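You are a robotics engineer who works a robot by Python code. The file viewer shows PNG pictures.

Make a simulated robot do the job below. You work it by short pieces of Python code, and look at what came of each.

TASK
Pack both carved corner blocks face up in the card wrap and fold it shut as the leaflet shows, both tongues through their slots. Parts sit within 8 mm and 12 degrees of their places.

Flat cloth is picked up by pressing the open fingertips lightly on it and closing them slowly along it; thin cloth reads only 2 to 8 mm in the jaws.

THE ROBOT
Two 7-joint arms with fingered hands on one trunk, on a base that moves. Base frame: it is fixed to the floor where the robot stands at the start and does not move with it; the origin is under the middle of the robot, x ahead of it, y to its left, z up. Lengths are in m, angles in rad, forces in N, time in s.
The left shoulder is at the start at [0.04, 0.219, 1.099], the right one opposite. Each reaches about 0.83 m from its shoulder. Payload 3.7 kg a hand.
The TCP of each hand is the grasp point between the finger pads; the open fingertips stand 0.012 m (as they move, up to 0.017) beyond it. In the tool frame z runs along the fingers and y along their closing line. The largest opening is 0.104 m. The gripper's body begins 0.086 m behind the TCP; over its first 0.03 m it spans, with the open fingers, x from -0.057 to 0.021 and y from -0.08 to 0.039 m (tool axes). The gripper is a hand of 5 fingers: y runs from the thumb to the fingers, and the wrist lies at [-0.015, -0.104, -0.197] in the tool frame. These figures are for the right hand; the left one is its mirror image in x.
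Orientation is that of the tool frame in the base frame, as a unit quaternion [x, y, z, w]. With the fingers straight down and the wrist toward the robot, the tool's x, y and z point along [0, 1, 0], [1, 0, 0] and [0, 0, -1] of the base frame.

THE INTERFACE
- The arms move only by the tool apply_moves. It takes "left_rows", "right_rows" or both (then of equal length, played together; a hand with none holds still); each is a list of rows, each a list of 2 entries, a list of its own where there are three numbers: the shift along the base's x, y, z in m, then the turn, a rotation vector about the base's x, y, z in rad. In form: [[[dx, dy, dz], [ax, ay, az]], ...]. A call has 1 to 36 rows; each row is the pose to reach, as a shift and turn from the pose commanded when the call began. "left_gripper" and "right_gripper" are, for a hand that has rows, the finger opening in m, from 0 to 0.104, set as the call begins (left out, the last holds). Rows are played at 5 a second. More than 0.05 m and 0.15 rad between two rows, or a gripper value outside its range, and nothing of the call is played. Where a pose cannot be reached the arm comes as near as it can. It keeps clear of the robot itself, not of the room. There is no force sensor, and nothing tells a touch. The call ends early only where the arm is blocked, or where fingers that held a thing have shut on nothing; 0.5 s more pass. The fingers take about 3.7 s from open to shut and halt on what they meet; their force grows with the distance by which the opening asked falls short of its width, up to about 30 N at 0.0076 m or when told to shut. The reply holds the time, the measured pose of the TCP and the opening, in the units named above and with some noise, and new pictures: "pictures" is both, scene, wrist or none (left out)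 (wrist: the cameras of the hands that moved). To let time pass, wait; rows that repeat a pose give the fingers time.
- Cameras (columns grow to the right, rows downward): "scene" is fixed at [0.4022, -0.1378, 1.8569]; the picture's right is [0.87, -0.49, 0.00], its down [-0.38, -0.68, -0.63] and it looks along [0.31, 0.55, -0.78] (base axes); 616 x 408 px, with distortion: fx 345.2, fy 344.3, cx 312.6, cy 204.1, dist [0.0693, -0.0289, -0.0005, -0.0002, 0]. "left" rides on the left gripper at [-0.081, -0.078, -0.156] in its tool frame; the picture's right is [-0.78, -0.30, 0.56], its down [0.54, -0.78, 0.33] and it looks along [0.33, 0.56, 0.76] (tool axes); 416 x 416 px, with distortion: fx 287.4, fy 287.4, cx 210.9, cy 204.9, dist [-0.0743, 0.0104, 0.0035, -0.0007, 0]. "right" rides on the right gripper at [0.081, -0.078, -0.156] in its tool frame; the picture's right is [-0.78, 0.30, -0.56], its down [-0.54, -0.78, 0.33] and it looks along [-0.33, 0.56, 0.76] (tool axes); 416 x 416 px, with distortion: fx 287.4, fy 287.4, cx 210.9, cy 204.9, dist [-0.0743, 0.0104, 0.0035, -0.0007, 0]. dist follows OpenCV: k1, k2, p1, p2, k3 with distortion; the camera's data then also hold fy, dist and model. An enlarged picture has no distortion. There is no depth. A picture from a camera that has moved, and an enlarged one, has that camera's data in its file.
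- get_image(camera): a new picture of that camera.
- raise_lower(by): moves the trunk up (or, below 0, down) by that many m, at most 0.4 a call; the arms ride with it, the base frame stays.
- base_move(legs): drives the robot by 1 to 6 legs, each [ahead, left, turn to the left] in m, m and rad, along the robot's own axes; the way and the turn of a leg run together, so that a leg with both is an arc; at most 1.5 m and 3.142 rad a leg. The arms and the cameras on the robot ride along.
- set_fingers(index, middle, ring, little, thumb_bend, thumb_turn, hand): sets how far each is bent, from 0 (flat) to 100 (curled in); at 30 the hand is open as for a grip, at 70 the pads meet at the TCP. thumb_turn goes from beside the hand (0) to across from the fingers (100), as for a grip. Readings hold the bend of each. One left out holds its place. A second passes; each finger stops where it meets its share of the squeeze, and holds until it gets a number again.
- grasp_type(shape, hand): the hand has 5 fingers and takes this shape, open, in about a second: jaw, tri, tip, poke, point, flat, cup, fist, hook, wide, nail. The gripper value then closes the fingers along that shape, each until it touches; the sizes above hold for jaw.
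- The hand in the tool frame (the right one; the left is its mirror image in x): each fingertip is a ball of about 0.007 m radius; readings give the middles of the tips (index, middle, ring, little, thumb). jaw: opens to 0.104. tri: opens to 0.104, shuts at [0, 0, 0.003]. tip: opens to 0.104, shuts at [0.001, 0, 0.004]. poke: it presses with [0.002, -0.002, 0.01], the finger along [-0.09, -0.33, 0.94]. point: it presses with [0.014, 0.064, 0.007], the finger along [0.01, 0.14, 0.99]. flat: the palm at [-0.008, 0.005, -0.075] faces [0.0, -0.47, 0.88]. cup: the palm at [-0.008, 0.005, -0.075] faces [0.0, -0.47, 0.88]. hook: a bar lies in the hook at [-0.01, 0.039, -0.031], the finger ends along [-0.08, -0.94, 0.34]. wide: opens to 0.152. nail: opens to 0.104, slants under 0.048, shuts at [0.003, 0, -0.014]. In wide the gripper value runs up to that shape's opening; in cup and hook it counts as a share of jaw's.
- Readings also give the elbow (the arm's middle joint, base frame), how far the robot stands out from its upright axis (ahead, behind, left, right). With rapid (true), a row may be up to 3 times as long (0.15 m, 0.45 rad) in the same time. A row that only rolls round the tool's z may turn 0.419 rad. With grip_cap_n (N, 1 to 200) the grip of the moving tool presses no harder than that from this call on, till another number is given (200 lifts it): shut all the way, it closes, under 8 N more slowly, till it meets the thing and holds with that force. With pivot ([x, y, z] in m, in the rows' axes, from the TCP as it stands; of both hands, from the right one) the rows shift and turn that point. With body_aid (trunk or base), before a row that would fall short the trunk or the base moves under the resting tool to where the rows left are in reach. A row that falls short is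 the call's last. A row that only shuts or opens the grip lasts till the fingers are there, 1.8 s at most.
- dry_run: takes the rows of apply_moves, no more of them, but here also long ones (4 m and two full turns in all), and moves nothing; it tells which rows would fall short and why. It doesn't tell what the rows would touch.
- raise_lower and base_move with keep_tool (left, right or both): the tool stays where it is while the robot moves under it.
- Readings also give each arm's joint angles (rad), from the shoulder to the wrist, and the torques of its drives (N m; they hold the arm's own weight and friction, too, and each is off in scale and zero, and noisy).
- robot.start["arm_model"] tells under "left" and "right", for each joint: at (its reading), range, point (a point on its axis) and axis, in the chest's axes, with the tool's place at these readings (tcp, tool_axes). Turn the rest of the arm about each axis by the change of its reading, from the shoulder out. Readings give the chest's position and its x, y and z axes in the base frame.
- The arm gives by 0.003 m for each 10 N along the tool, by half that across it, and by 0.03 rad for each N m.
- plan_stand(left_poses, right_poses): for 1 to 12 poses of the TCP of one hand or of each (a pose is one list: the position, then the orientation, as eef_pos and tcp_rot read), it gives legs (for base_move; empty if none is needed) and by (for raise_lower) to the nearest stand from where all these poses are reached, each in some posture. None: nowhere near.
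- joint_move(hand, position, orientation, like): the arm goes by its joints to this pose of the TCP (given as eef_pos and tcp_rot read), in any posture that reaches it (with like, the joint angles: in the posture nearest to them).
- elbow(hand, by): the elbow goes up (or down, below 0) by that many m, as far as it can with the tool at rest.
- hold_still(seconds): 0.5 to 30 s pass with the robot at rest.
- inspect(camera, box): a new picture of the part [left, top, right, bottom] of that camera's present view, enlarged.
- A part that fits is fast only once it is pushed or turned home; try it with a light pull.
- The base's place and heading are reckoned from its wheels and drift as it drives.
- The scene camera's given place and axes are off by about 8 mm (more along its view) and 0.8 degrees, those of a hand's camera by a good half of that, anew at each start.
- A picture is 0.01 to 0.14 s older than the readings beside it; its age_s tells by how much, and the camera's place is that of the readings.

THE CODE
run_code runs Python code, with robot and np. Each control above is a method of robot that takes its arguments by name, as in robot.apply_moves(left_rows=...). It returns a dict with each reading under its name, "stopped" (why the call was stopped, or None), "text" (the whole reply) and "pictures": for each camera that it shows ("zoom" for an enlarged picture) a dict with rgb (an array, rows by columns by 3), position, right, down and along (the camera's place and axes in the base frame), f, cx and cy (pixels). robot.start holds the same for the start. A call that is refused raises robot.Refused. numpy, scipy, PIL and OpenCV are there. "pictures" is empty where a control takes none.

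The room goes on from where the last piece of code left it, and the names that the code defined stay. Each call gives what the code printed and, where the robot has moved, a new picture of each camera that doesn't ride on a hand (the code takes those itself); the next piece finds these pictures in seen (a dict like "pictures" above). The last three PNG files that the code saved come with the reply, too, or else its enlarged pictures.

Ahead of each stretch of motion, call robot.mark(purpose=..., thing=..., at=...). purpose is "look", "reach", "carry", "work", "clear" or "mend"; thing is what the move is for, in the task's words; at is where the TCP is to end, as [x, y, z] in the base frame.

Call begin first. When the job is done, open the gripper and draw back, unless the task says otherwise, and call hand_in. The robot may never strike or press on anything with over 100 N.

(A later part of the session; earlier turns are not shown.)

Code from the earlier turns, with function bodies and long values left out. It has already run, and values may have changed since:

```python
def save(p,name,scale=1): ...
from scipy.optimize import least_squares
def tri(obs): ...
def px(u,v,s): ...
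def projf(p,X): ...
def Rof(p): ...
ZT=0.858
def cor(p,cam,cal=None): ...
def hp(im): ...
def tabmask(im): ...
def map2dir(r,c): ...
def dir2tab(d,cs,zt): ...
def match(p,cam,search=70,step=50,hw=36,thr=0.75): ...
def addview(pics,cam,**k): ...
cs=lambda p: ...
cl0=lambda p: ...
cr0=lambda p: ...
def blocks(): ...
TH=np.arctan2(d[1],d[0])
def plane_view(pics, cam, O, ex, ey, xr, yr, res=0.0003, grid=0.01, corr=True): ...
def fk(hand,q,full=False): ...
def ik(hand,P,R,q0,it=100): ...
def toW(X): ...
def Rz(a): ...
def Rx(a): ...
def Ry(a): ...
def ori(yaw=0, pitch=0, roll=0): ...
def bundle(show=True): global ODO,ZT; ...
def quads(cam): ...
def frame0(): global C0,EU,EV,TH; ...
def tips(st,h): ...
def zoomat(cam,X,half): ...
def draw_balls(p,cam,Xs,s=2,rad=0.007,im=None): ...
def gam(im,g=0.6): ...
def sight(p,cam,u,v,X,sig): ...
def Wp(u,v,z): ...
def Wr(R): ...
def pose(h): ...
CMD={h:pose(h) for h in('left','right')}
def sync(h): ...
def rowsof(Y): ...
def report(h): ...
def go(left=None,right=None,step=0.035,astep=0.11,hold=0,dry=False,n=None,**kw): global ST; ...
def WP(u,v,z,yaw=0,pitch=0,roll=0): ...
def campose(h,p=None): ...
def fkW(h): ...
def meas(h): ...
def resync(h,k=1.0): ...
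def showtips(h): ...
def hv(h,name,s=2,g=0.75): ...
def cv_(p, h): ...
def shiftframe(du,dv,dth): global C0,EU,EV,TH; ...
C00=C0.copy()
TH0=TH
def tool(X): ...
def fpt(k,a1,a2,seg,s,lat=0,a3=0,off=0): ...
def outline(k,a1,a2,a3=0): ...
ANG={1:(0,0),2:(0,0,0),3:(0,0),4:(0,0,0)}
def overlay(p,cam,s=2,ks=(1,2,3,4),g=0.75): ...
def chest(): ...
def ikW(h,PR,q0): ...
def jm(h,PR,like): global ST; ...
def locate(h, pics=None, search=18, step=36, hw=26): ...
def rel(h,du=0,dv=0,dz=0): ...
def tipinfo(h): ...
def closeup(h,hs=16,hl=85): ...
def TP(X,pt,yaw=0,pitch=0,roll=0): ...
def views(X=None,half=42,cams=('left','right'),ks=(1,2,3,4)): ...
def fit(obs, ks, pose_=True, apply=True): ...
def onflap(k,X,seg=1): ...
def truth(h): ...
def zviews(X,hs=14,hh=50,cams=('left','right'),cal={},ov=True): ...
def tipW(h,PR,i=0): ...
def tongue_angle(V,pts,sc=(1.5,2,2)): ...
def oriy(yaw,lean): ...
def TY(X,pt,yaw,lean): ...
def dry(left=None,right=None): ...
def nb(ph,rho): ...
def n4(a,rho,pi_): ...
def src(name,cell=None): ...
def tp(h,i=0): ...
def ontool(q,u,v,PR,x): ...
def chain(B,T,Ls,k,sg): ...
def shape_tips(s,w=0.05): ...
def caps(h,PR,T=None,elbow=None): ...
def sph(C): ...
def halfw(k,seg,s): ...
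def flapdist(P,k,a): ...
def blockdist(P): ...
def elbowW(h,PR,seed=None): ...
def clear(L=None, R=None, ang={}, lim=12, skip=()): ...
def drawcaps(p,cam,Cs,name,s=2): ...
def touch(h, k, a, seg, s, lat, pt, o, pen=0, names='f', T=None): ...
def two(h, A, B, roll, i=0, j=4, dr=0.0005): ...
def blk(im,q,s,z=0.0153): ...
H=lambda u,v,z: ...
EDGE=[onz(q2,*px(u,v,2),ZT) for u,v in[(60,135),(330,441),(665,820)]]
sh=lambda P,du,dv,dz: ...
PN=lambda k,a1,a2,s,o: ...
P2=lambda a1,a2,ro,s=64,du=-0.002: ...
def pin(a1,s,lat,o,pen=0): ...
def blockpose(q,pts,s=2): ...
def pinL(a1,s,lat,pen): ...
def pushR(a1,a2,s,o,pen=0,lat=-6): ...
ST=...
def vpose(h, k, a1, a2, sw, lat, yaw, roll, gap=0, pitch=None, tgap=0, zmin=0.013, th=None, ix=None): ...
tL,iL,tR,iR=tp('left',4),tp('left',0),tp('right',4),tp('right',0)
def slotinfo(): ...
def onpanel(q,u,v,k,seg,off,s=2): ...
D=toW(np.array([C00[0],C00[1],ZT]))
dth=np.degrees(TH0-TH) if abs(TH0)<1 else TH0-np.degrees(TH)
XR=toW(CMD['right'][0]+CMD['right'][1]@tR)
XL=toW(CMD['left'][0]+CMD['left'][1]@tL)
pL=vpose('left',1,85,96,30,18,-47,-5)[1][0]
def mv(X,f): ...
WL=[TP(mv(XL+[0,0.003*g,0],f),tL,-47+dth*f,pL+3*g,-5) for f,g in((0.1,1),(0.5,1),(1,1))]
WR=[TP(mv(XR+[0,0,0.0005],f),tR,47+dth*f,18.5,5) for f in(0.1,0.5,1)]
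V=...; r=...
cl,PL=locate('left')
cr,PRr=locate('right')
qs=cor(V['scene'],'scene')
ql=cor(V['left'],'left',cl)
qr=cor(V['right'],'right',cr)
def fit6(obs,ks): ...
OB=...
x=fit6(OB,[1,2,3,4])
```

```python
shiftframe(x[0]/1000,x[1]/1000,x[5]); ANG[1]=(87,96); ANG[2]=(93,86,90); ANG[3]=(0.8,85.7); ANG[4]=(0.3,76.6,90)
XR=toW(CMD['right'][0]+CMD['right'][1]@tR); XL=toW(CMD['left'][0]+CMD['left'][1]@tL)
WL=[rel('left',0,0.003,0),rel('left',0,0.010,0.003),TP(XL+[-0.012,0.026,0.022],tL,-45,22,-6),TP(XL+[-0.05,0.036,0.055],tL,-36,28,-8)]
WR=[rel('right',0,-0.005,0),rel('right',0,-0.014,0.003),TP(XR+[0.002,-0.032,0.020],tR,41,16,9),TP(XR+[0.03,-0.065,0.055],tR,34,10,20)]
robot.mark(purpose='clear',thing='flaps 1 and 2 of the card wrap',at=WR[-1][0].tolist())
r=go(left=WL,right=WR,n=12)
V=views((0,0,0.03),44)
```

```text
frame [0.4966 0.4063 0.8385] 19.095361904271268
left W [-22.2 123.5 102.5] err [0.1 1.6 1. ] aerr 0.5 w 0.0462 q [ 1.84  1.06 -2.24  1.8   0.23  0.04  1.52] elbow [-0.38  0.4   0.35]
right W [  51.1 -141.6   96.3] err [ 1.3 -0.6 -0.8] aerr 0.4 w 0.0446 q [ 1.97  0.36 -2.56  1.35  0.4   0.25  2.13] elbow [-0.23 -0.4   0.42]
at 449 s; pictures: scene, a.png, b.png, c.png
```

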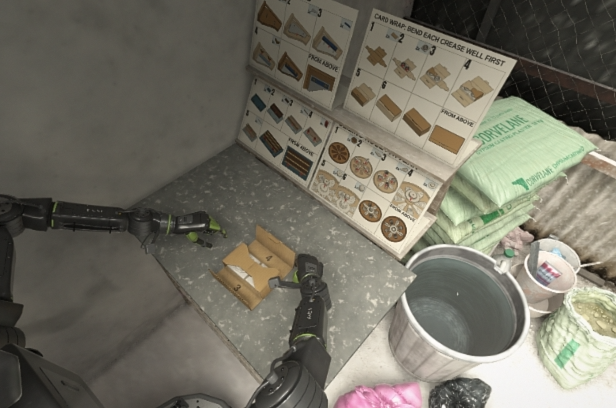

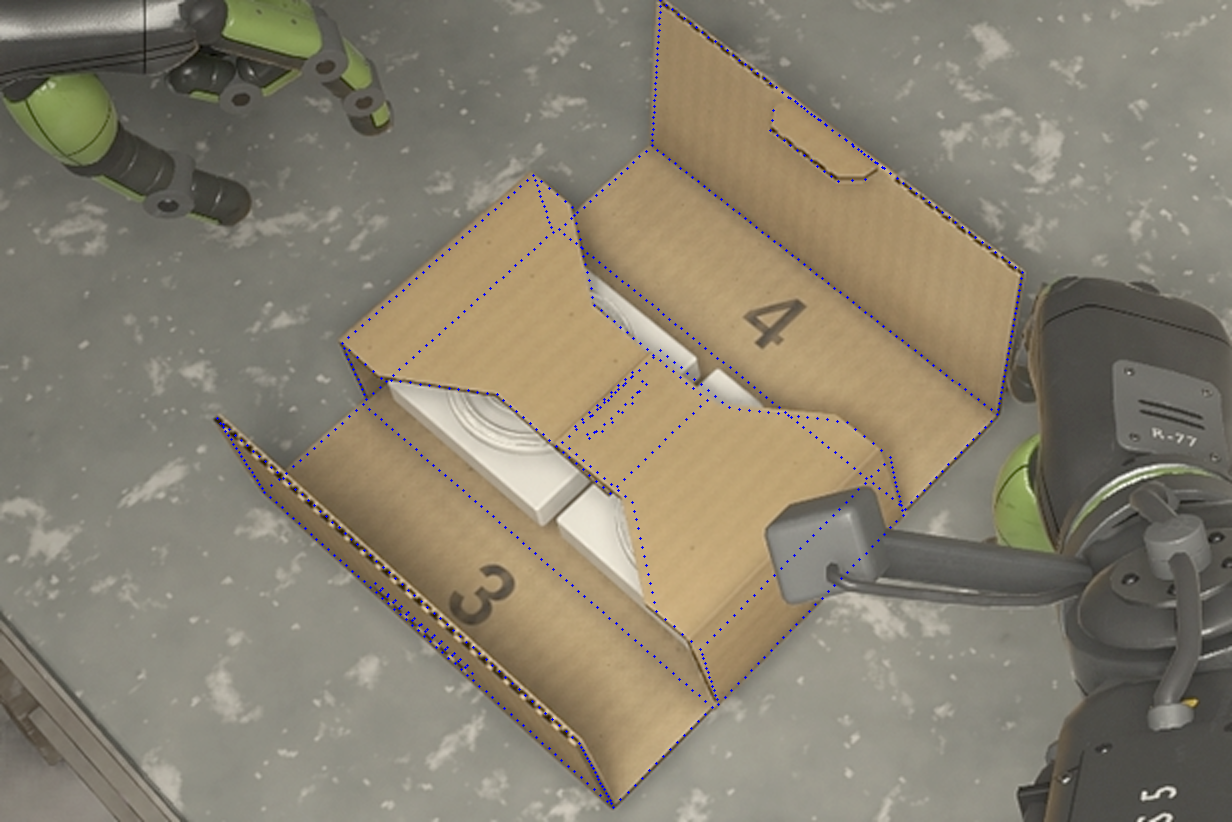

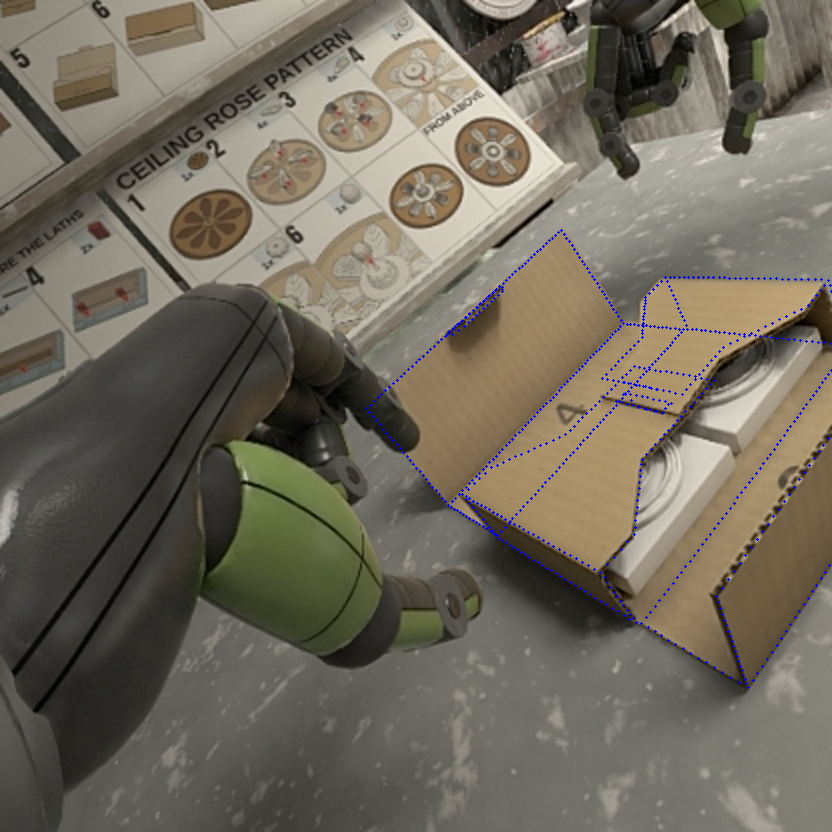

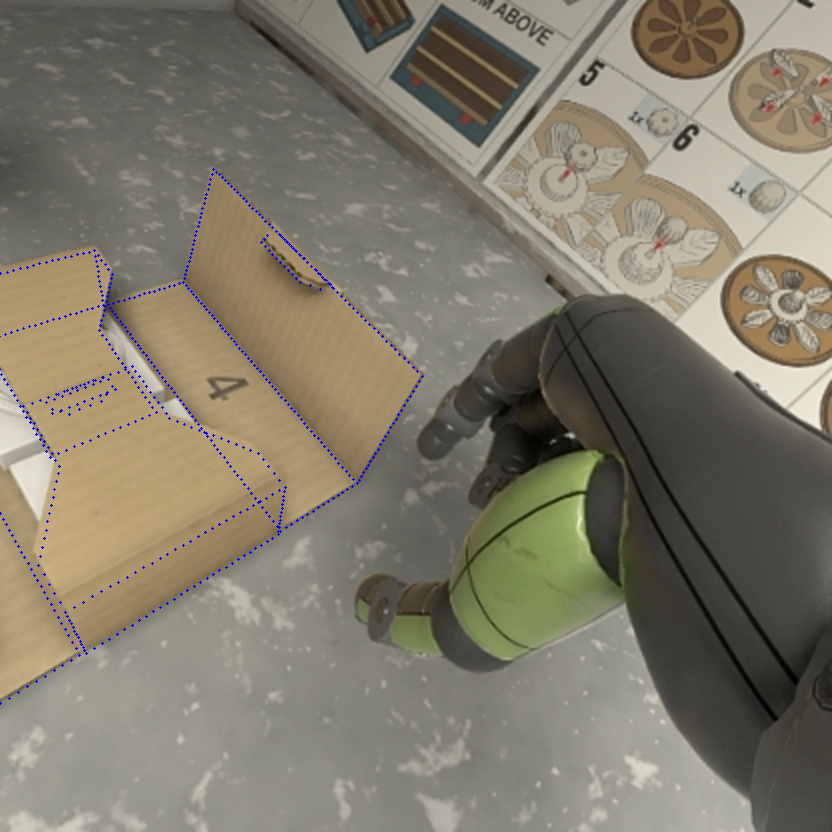

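```python
cl,PL=locate('left'); cr,PRr=locate('right')
Z=zviews((-0.01,-0.04,0.03),22,70,cal={'left':cl,'right':cr},ov=False)
```

```text
left 241 true TCP [-24.1 123.5 102. ]
right 446 true TCP [  50.2 -142.5   95.4]
at 449 s; pictures: a.png, b.png, c.png
```

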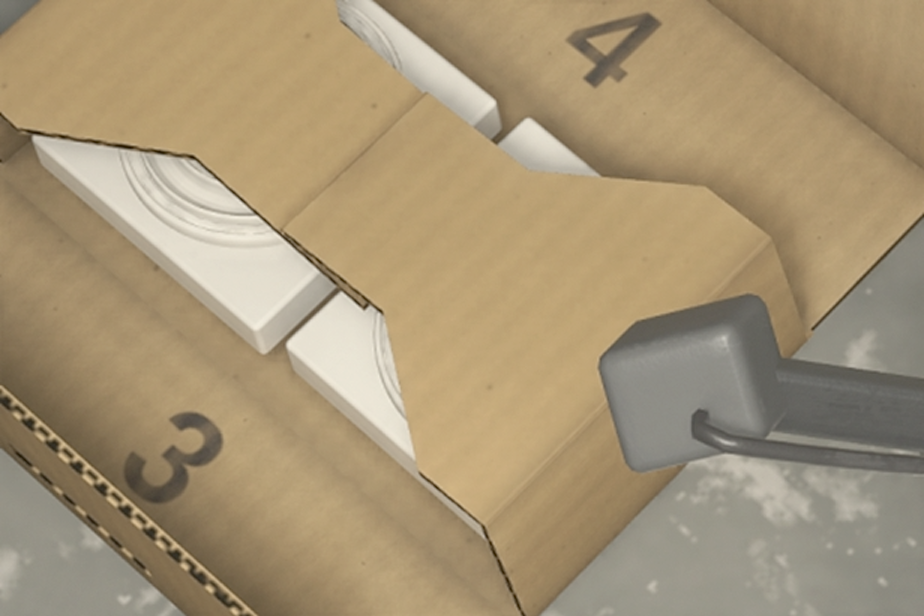

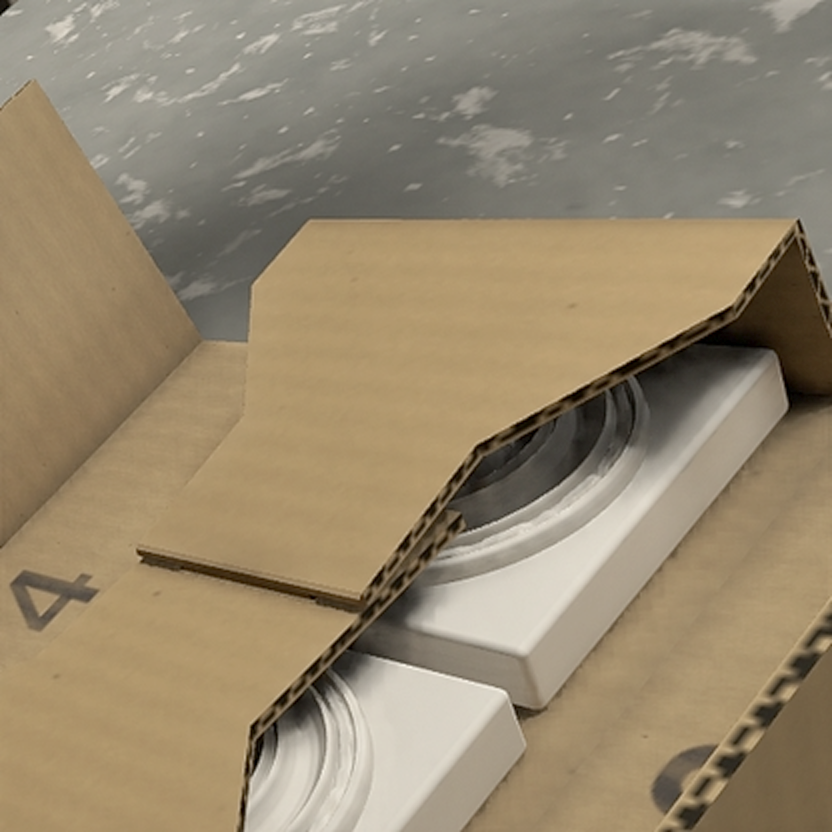

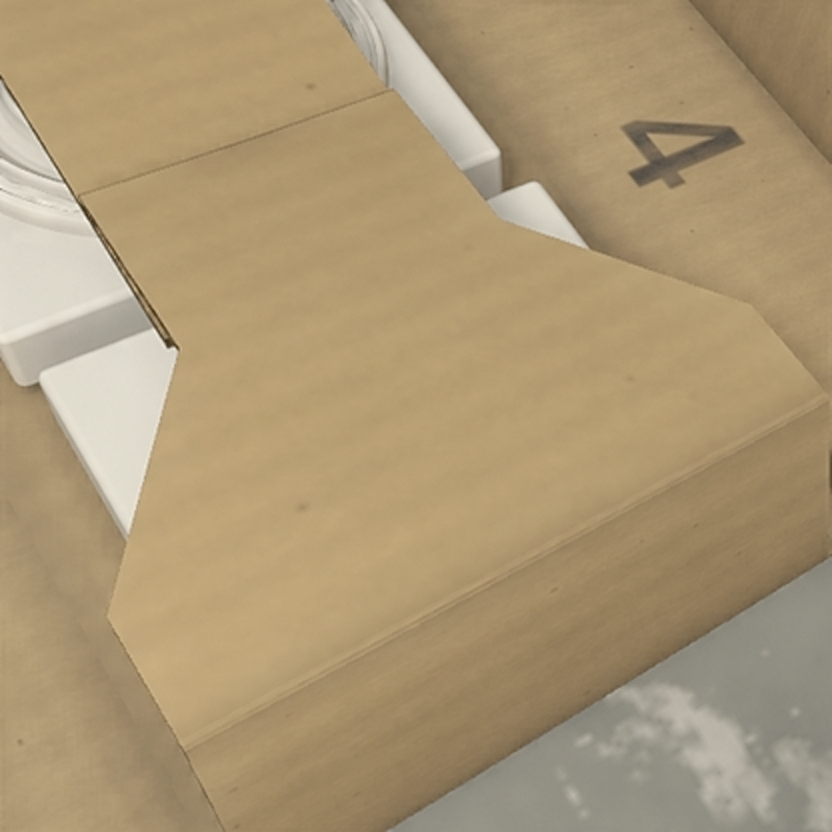

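```python
zs=cor(Z['scene'],'scene'); zl=cor(Z['left'],'left',cl); zr=cor(Z['right'],'right',cr)
qs=cor(V['scene'],'scene'); ql=cor(V['left'],'left',cl); qr=cor(V['right'],'right',cr)
def T3(n,*o):
    X,e=tri([(q,*px(u,v,s)) for q,s,u,v in o]); print(n,(toW(X)*1000).round(1),e)
T3('c2 near',(zs,1.5,484,527),(zl,2,799,221),(zr,2,188,750))
T3('c2 far',(zs,1.5,770,237),(zl,2,308,220),(zr,2,826,397))
T3('end near',(zs,1.5,284,231),(zl,2,362,596),(zr,2,79,195))
T3('shoulder near',(zs,1.5,418,472),(zl,2,731,304),(zr,2,107,615))
T3('h2 near',(qs,2,717,705),(qr,2,85,652))
T3('h2 far',(qs,2,903,512),(qr,2,280,533))
T3('c1 near',(qs,2,341,342),(ql,2,598,572))
T3('c1 far',(qs,2,532,174),(ql,2,464,497),(qr,2,96,247))
T3('h1 near',(qs,2,364,402),(ql,2,637,621))
T3('end1 near',(zs,1.5,364,305),(zl,2,460,513),(zr,2,170,346))
T3('blockL corner',(zs,1.5,256,332),(zl,2,505,690))
T3('blockR corner',(zs,1.5,286,345),(zl,2,526,655),(zr,2,40,372))
```

```text
c2 near [-45.6 -82.8  42.3] [0.0003, 0.0001, 0.0003]
c2 far [ 45.  -82.5  43. ] [0.0001, 0.0003, 0.0003]
end near [-23.2   6.8  36.3] [0.0005, 0.0002, 0.0005]
shoulder near [-45.7 -61.8  42. ] [0.0005, 0.0002, 0.0004]
h2 near [-46.4 -90.3   3.1] [0.0002, 0.0002]
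h2 far [ 44.1 -91.5   6.6] [0.0007, 0.0007]
c1 near [-45.2  91.6  39.5] [0.0001, 0.0001]
c1 far [45.3 91.8 38.4] [0.0004, 0.0012, 0.0009]
h1 near [-46.7  88.5   2.4] [0.0005, 0.0005]
end1 near [-22.9 -19.1  30.8] [0.0005, 0.0002, 0.0005]
blockL corner [-39.4   2.6  16. ] [0.0003, 0.0003]
blockR corner [-37.5  -5.2  16. ] [0.0001, 0.0004, 0.0005]
at 449 s; pictures: none, as the robot has not moved
```

```python
Z2=zviews((-0.008,0.0,0.033),9,24,cal={'left':cl,'right':cr},ov=False)
```

```text
at 449 s; pictures: a.png, b.png, c.png
```

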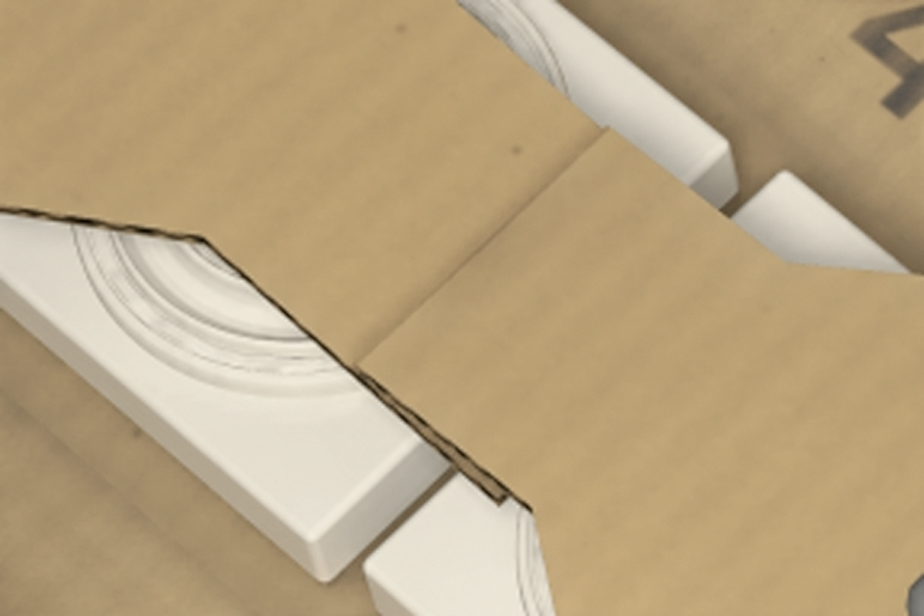

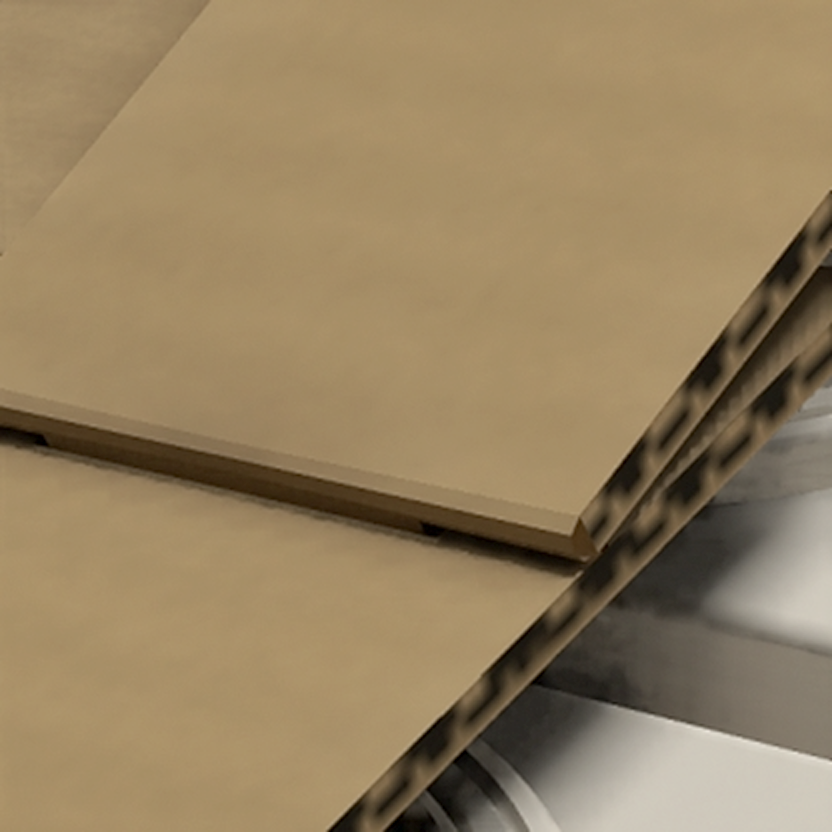

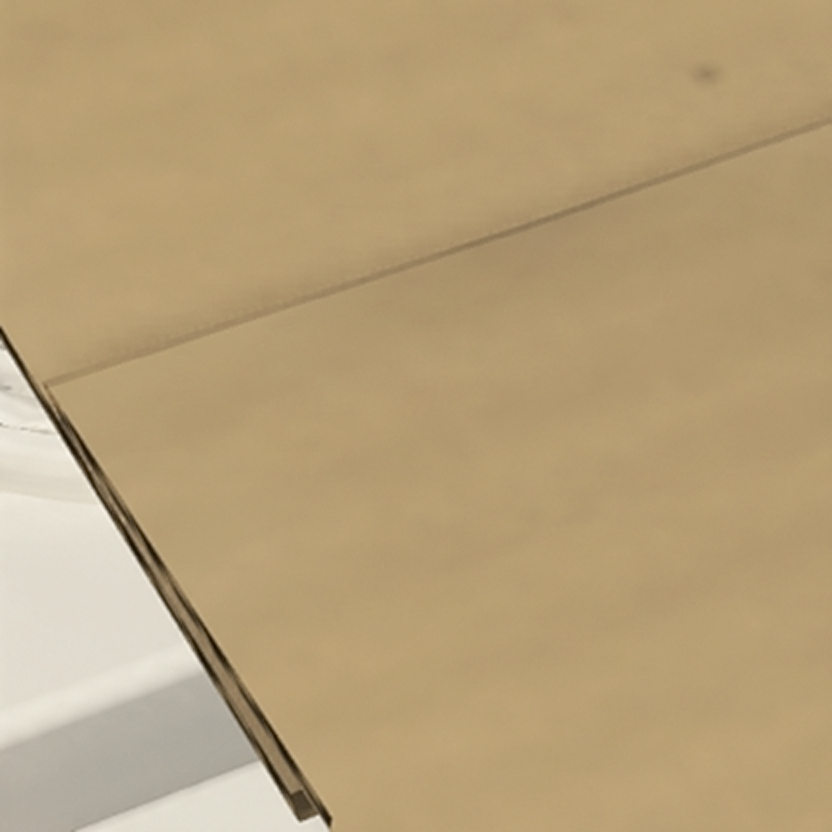

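```python
ST=robot.hold_still(seconds=8)
Z3=zviews((-0.01,-0.04,0.03),22,70,cal={'left':cl,'right':cr},ov=False)
```

```text
at 457 s; pictures: scene, a.png, b.png, c.png
```

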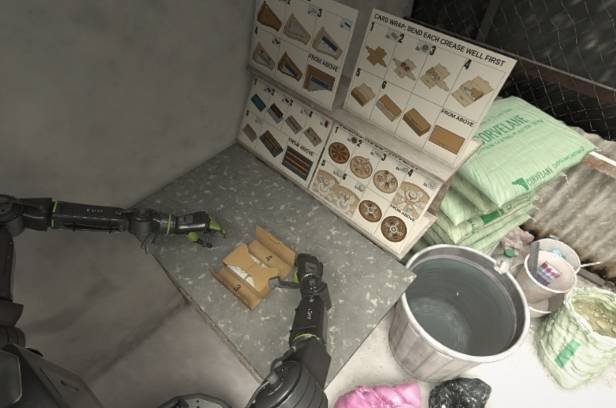

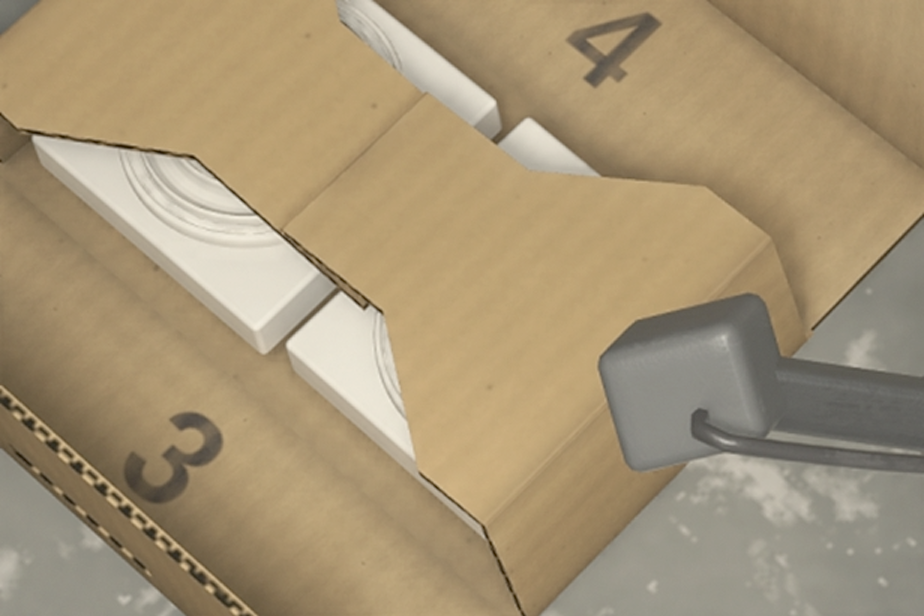

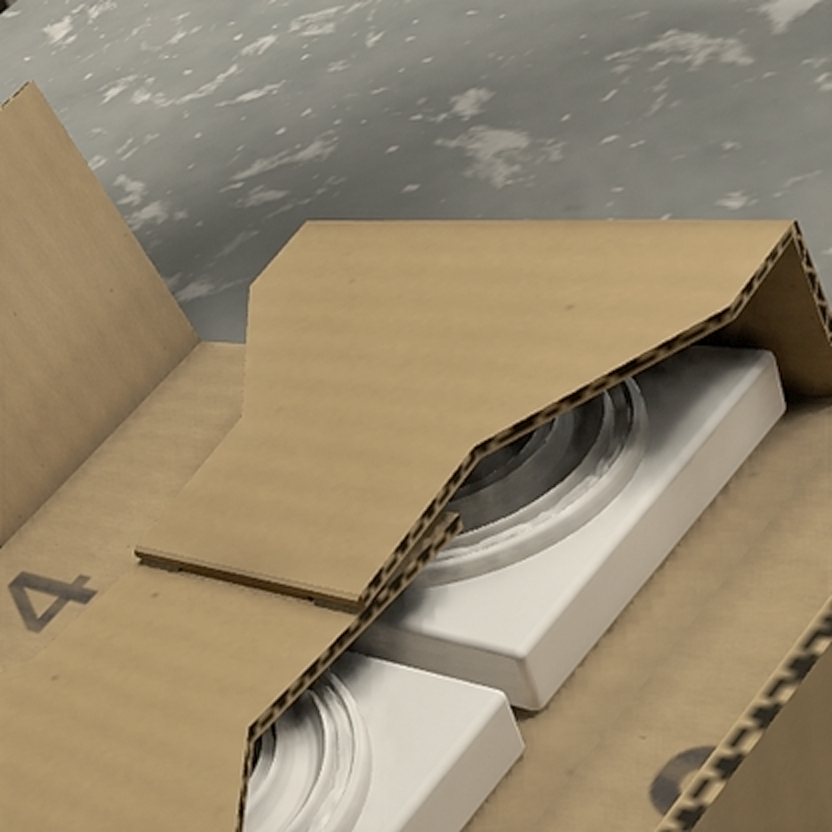

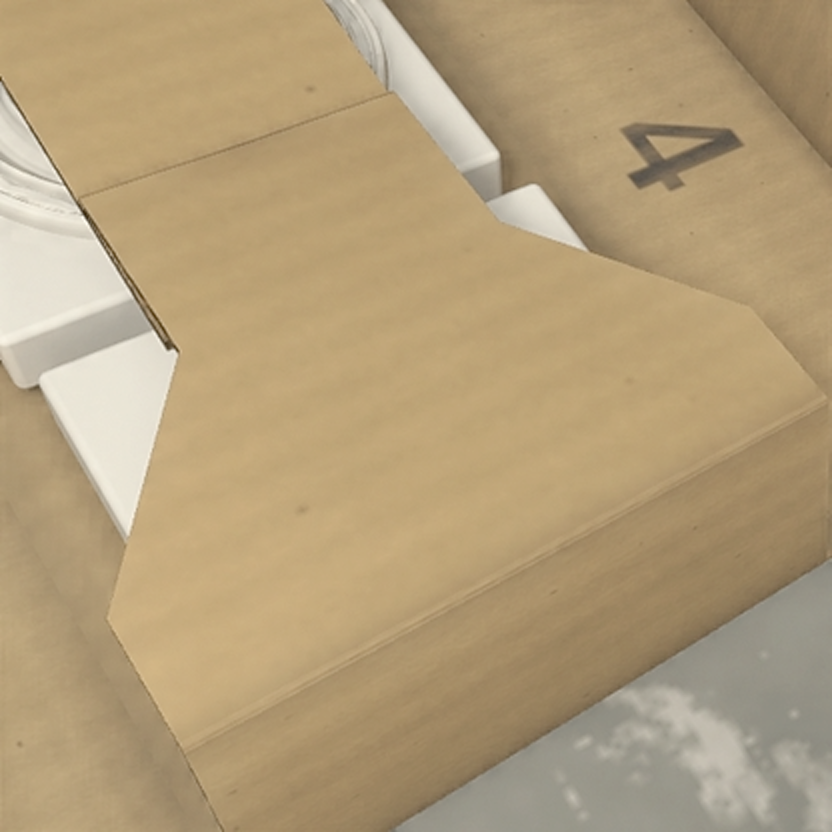

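```python
ANG[1]=(87.4,96.8); ANG[2]=(100,84,90)
robot.mark(purpose='reach',thing='wall of flap 2 of the card wrap',at=Wp(0.0,-0.08,0.05).tolist())
ST=robot.grasp_type(shape='point',hand='right'); print(ST['stopped'],ST['right_fingertips'])
PT=np.array(ST['right_fingertips']); pp=PT[0].copy()
oP=(32,18,28)
for z in (0.07,0.05,0.043): clear(None,(TP([0.0,-0.079,z],pp,*oP),PT),{},15)
print((toW(CMD['right'][0]+CMD['right'][1]@pp)*1000).round(0))
WR=[TP([0.05,-0.100,0.092],pp,33,14,24),TP([0.006,-0.082,0.070],pp,*oP),TP([0.0,-0.079,0.055],pp,*oP)]
go(right=WR,step=0.016,dry=True)
```

```text
None [[0.0141, 0.0657, -0.0013], [-0.009, -0.0079, -0.0518], [-0.0251, -0.0109, -0.0576], [-0.0372, -0.01, -0.0618], [0.0183, 0.0325, -0.0271]]

R-F2: f02 1
R-F2: f01 9,f02 -6
[ 99. -97. 114.]
10 rows every row is in reach
right fingertips at the last pose, as now bent (base frame): [[0.522, 0.33, 0.893], [0.493, 0.243, 0.904], [0.503, 0.229, 0.9], [0.513, 0.221, 0.899], [0.499, 0.297, 0.907]]
at 458 s; pictures: scene
```

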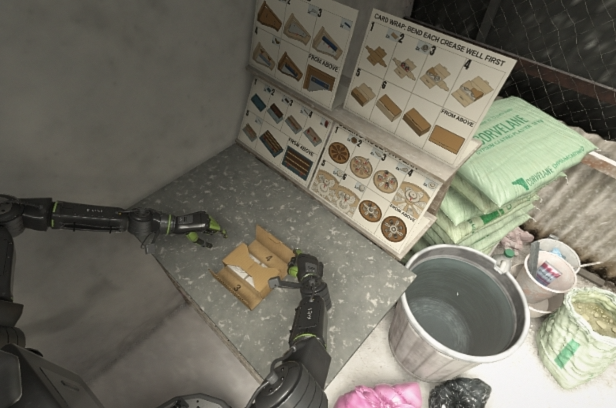

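```python
r=go(right=WR,step=0.014)
cr,PRr=locate('right'); print(tipW('right',PRr,0),ST['right_fingertips']); tipinfo('right')
V=views((0,-0.03,0.03),40)
```

```text
right W [ -51.2 -116.2   31.1] err [ 1.  -2.1  1.8] aerr 0.3 w 0.0001 q [ 1.48  0.75 -2.    1.81  0.18 -0.26  1.9 ] elbow [-0.27 -0.51  0.29]
right 284 true TCP [ -52.7 -117.4   28.8]
[ -4.1 -83.4  52.1] [[0.0134, 0.0623, -0.0001], [-0.0091, -0.0072, -0.0568], [-0.0244, -0.0104, -0.0634], [-0.0372, -0.0096, -0.0676], [0.0181, 0.0313, -0.0269]]
right tq [14.0, -1.1, 7.74, 0.06, -0.36, 0.25, -0.02] idx [0.0134, 0.0623, -0.0001] th [0.0181, 0.0313, -0.0269] w 0.0001
at 461 s; pictures: scene, a.png, b.png, c.png
```

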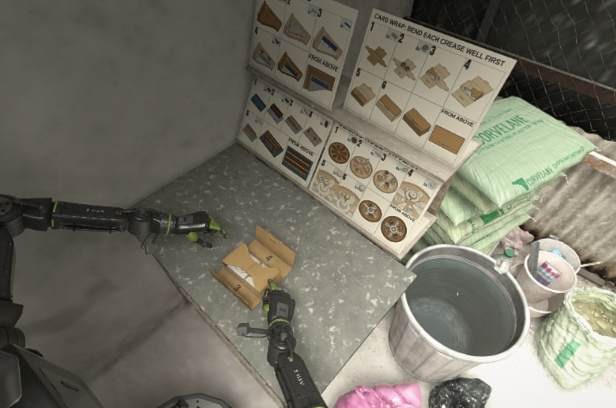

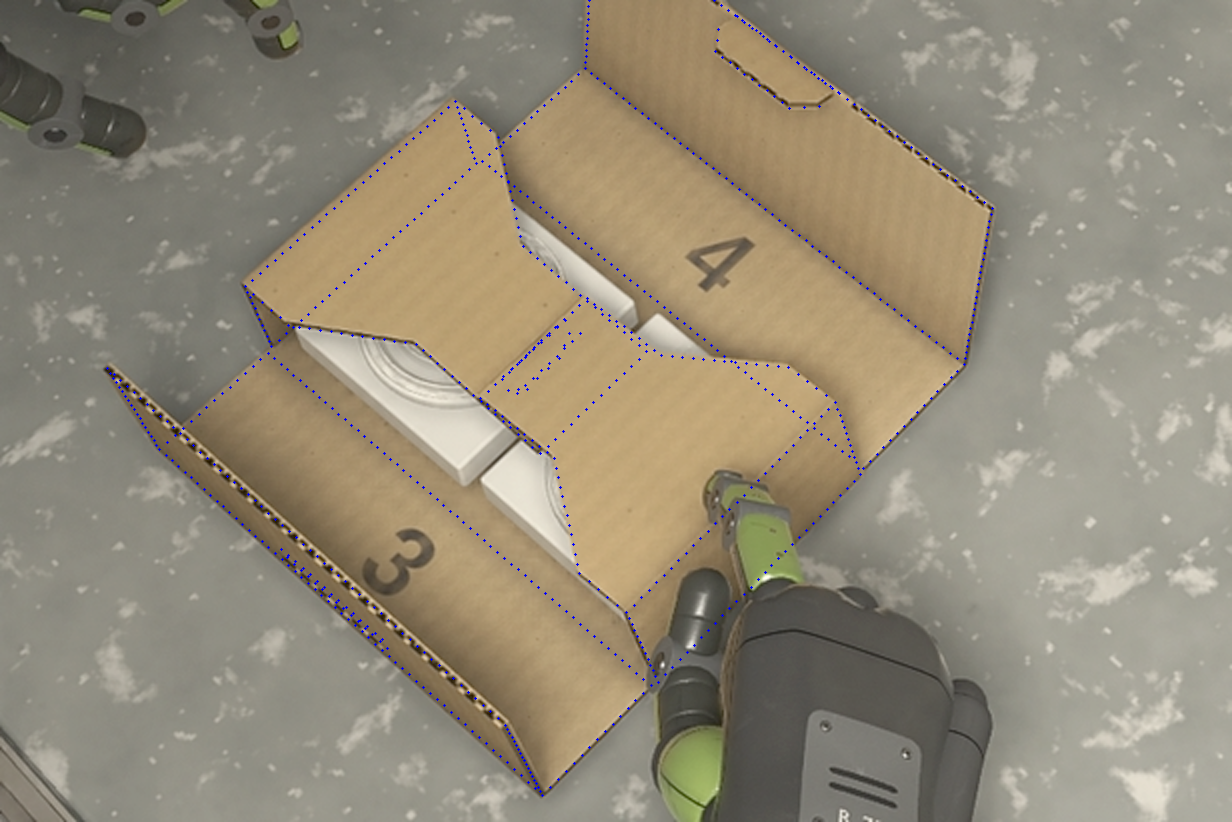

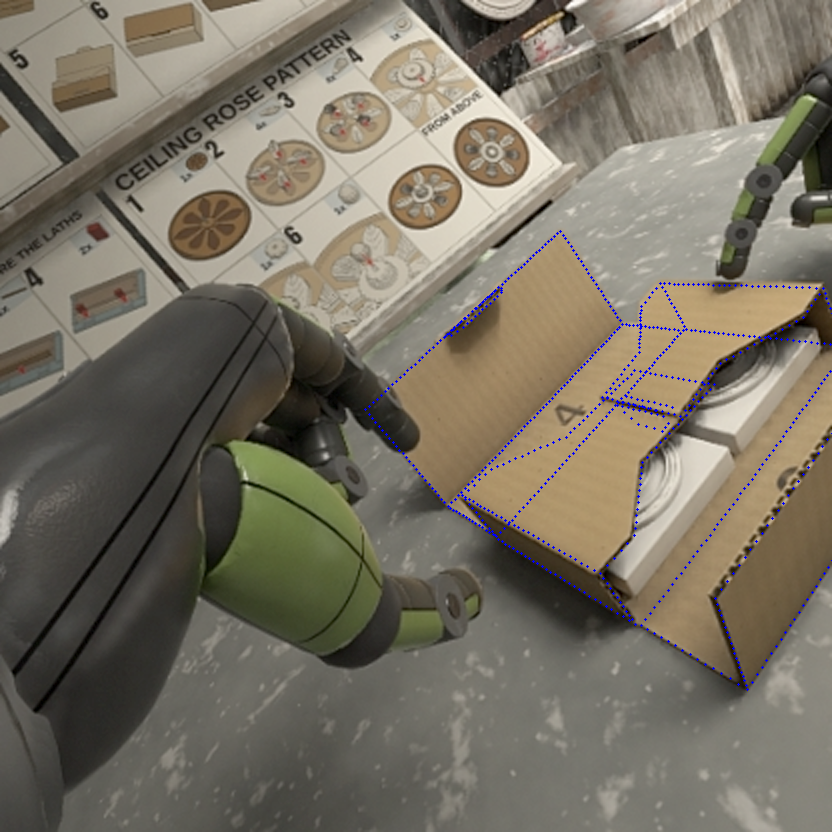

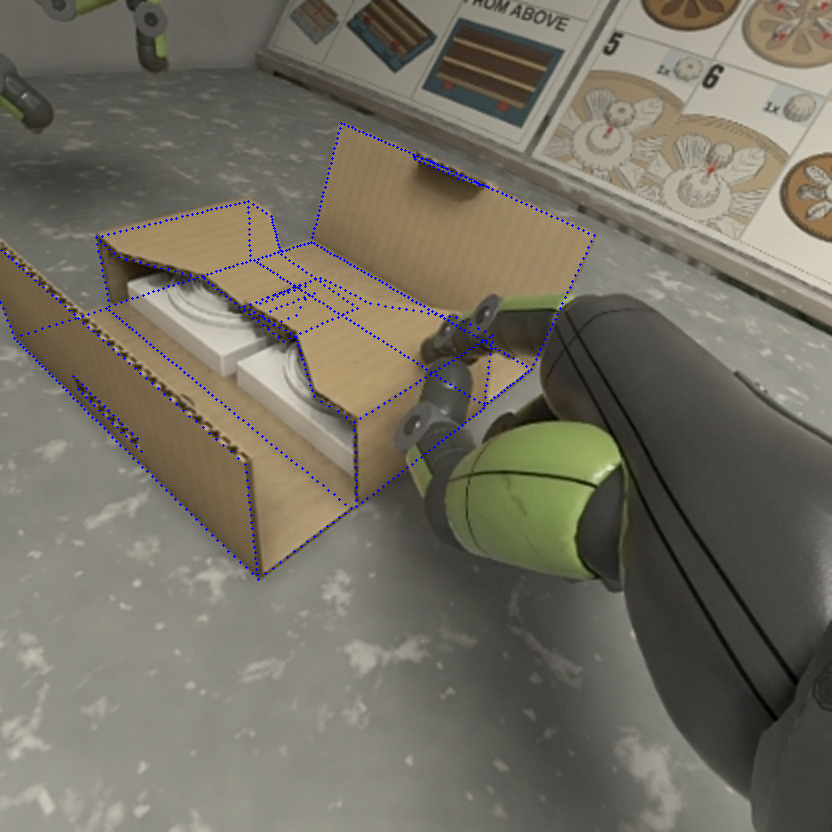

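```python
WR=[rel('right',0.004,0.006,-0.001),rel('right',0.002,0.004,-0.007),rel('right',0.001,-0.002,-0.008),rel('right',0.001,-0.008,-0.008)]
robot.mark(purpose='work',thing='wall of flap 2 (light pull on the tongue fit)',at=WR[-1][0].tolist())
r=go(right=WR,n=12)
tipinfo('right'); print(tipW('right',pose('right'),0))
V=views((0,-0.03,0.03),40)
Z3=zoomat('left',Wp(-0.01,-0.04,0.03),70); save(overlay(Z3,'left',2,ks=()),'b.png')
```

```text
right W [ -50.2 -123.8   23.3] err [ 0.8 -1.8  2. ] aerr 0.9 w 0.0962 q [ 1.44  0.77 -1.96  1.79  0.15 -0.23  1.89] elbow [-0.28 -0.51  0.28]
right tq [10.96, -0.29, 5.17, 1.1, -0.18, 0.11, -0.06] idx [0.0123, 0.0606, 0.0001] th [0.0181, 0.0313, -0.0269] w 0.0962
[ -2.8 -91.5  46.4]
at 464 s; pictures: scene, a.png, c.png, b.png
```

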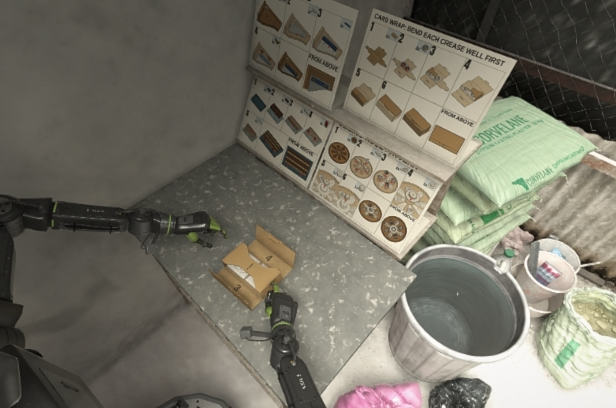

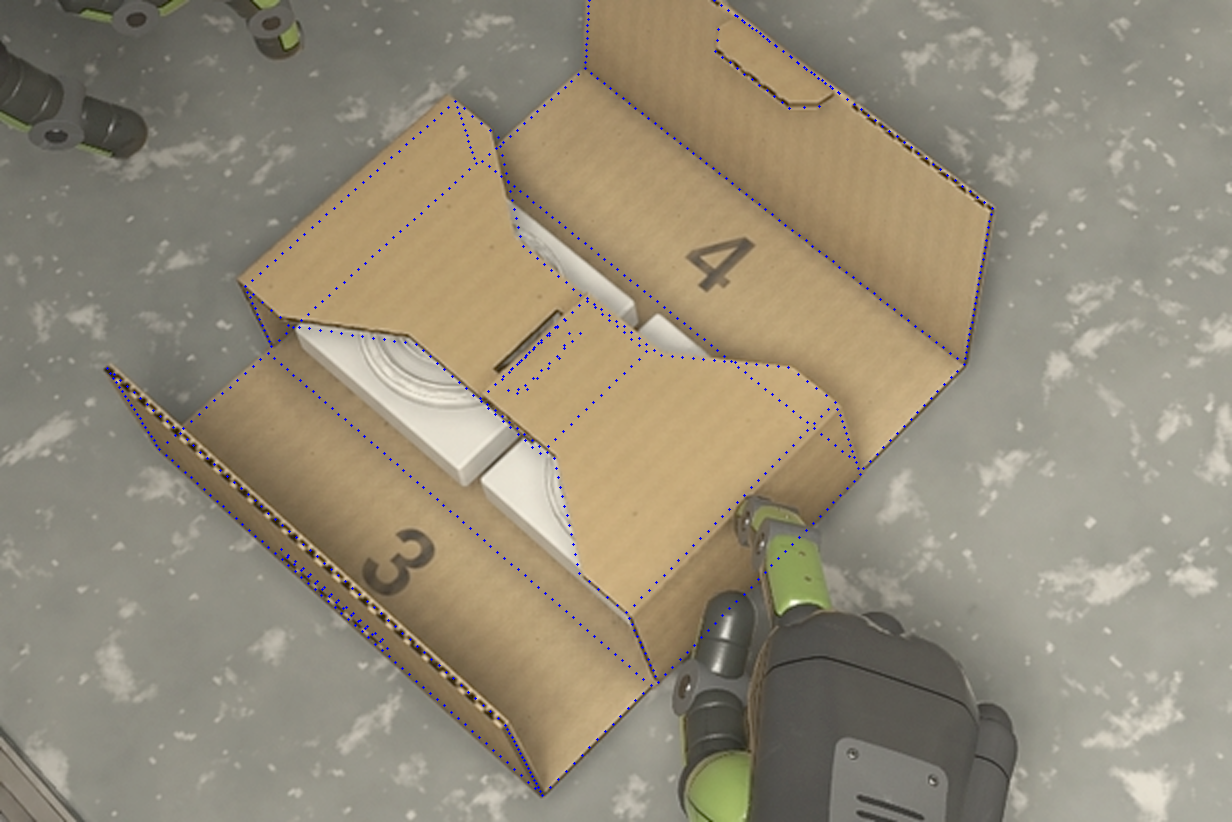

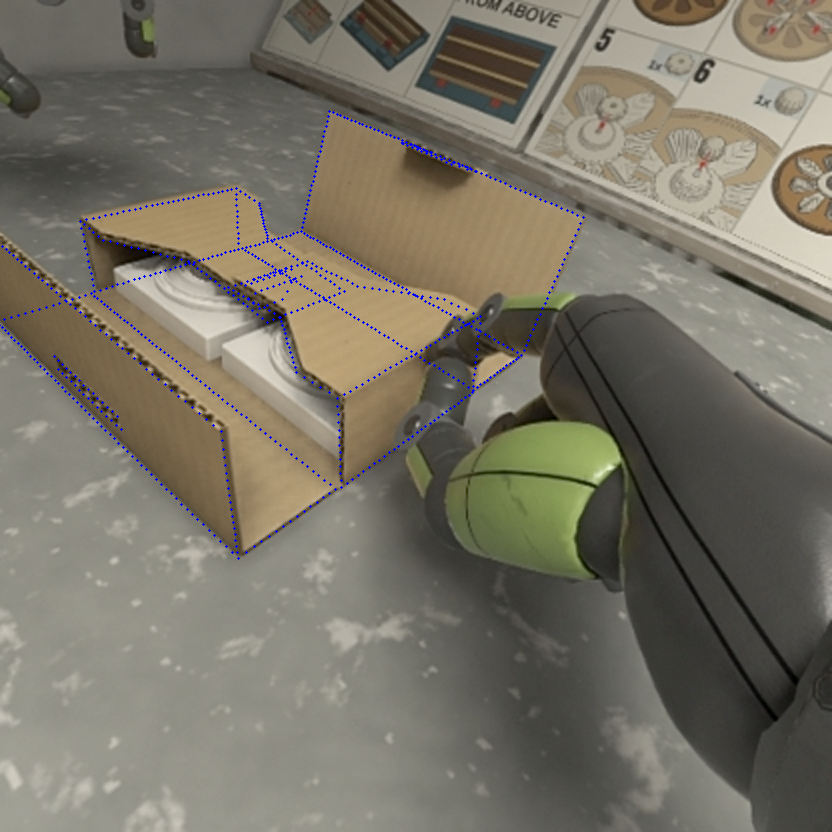

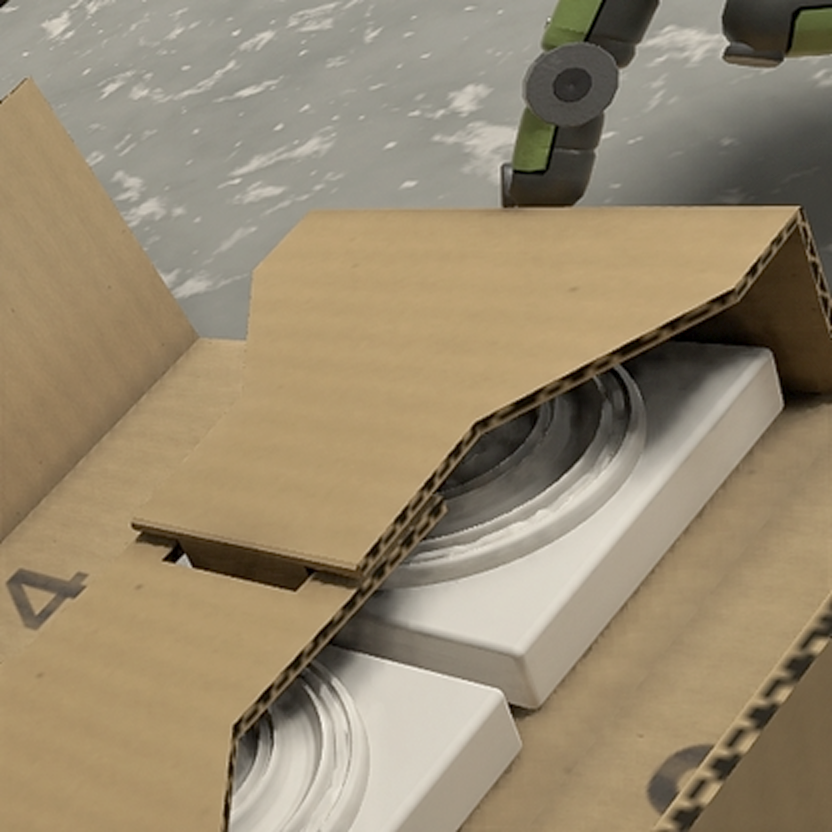

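```python
robot.mark(purpose='clear',thing='wall of flap 2 of the card wrap',at=rel('right',0.004,-0.012,0.014)[0].tolist())
r=go(right=[rel('right',0,-0.005,0.001),rel('right',0.004,-0.012,0.014)],n=5)
tipinfo('right')
cr,PRr=locate('right')
V=views((0,-0.0,0.03),40)
Z3=zoomat('right',Wp(-0.02,-0.0,0.03),40); save(overlay(Z3,'right',2,ks=()),'c.png')
Z4=zoomat('left',Wp(-0.01,-0.04,0.03),70); save(overlay(Z4,'left',2,ks=()),'b.png')
```

```text
right W [ -46.5 -136.7   34.7] err [ 0.8 -2.7 -0.6] aerr 0.4 w 0.0962 q [ 1.52  0.79 -2.02  1.8   0.21 -0.2   1.88] elbow [-0.28 -0.52  0.3 ]
right tq [14.34, -0.44, 7.22, 0.36, -0.28, 0.31, 0.0] idx [0.0139, 0.0635, -0.0004] th [0.0181, 0.0313, -0.0269] w 0.0962
right 310 true TCP [ -47.3 -137.    34.2]
at 465 s; pictures: scene, a.png, c.png, b.png
```

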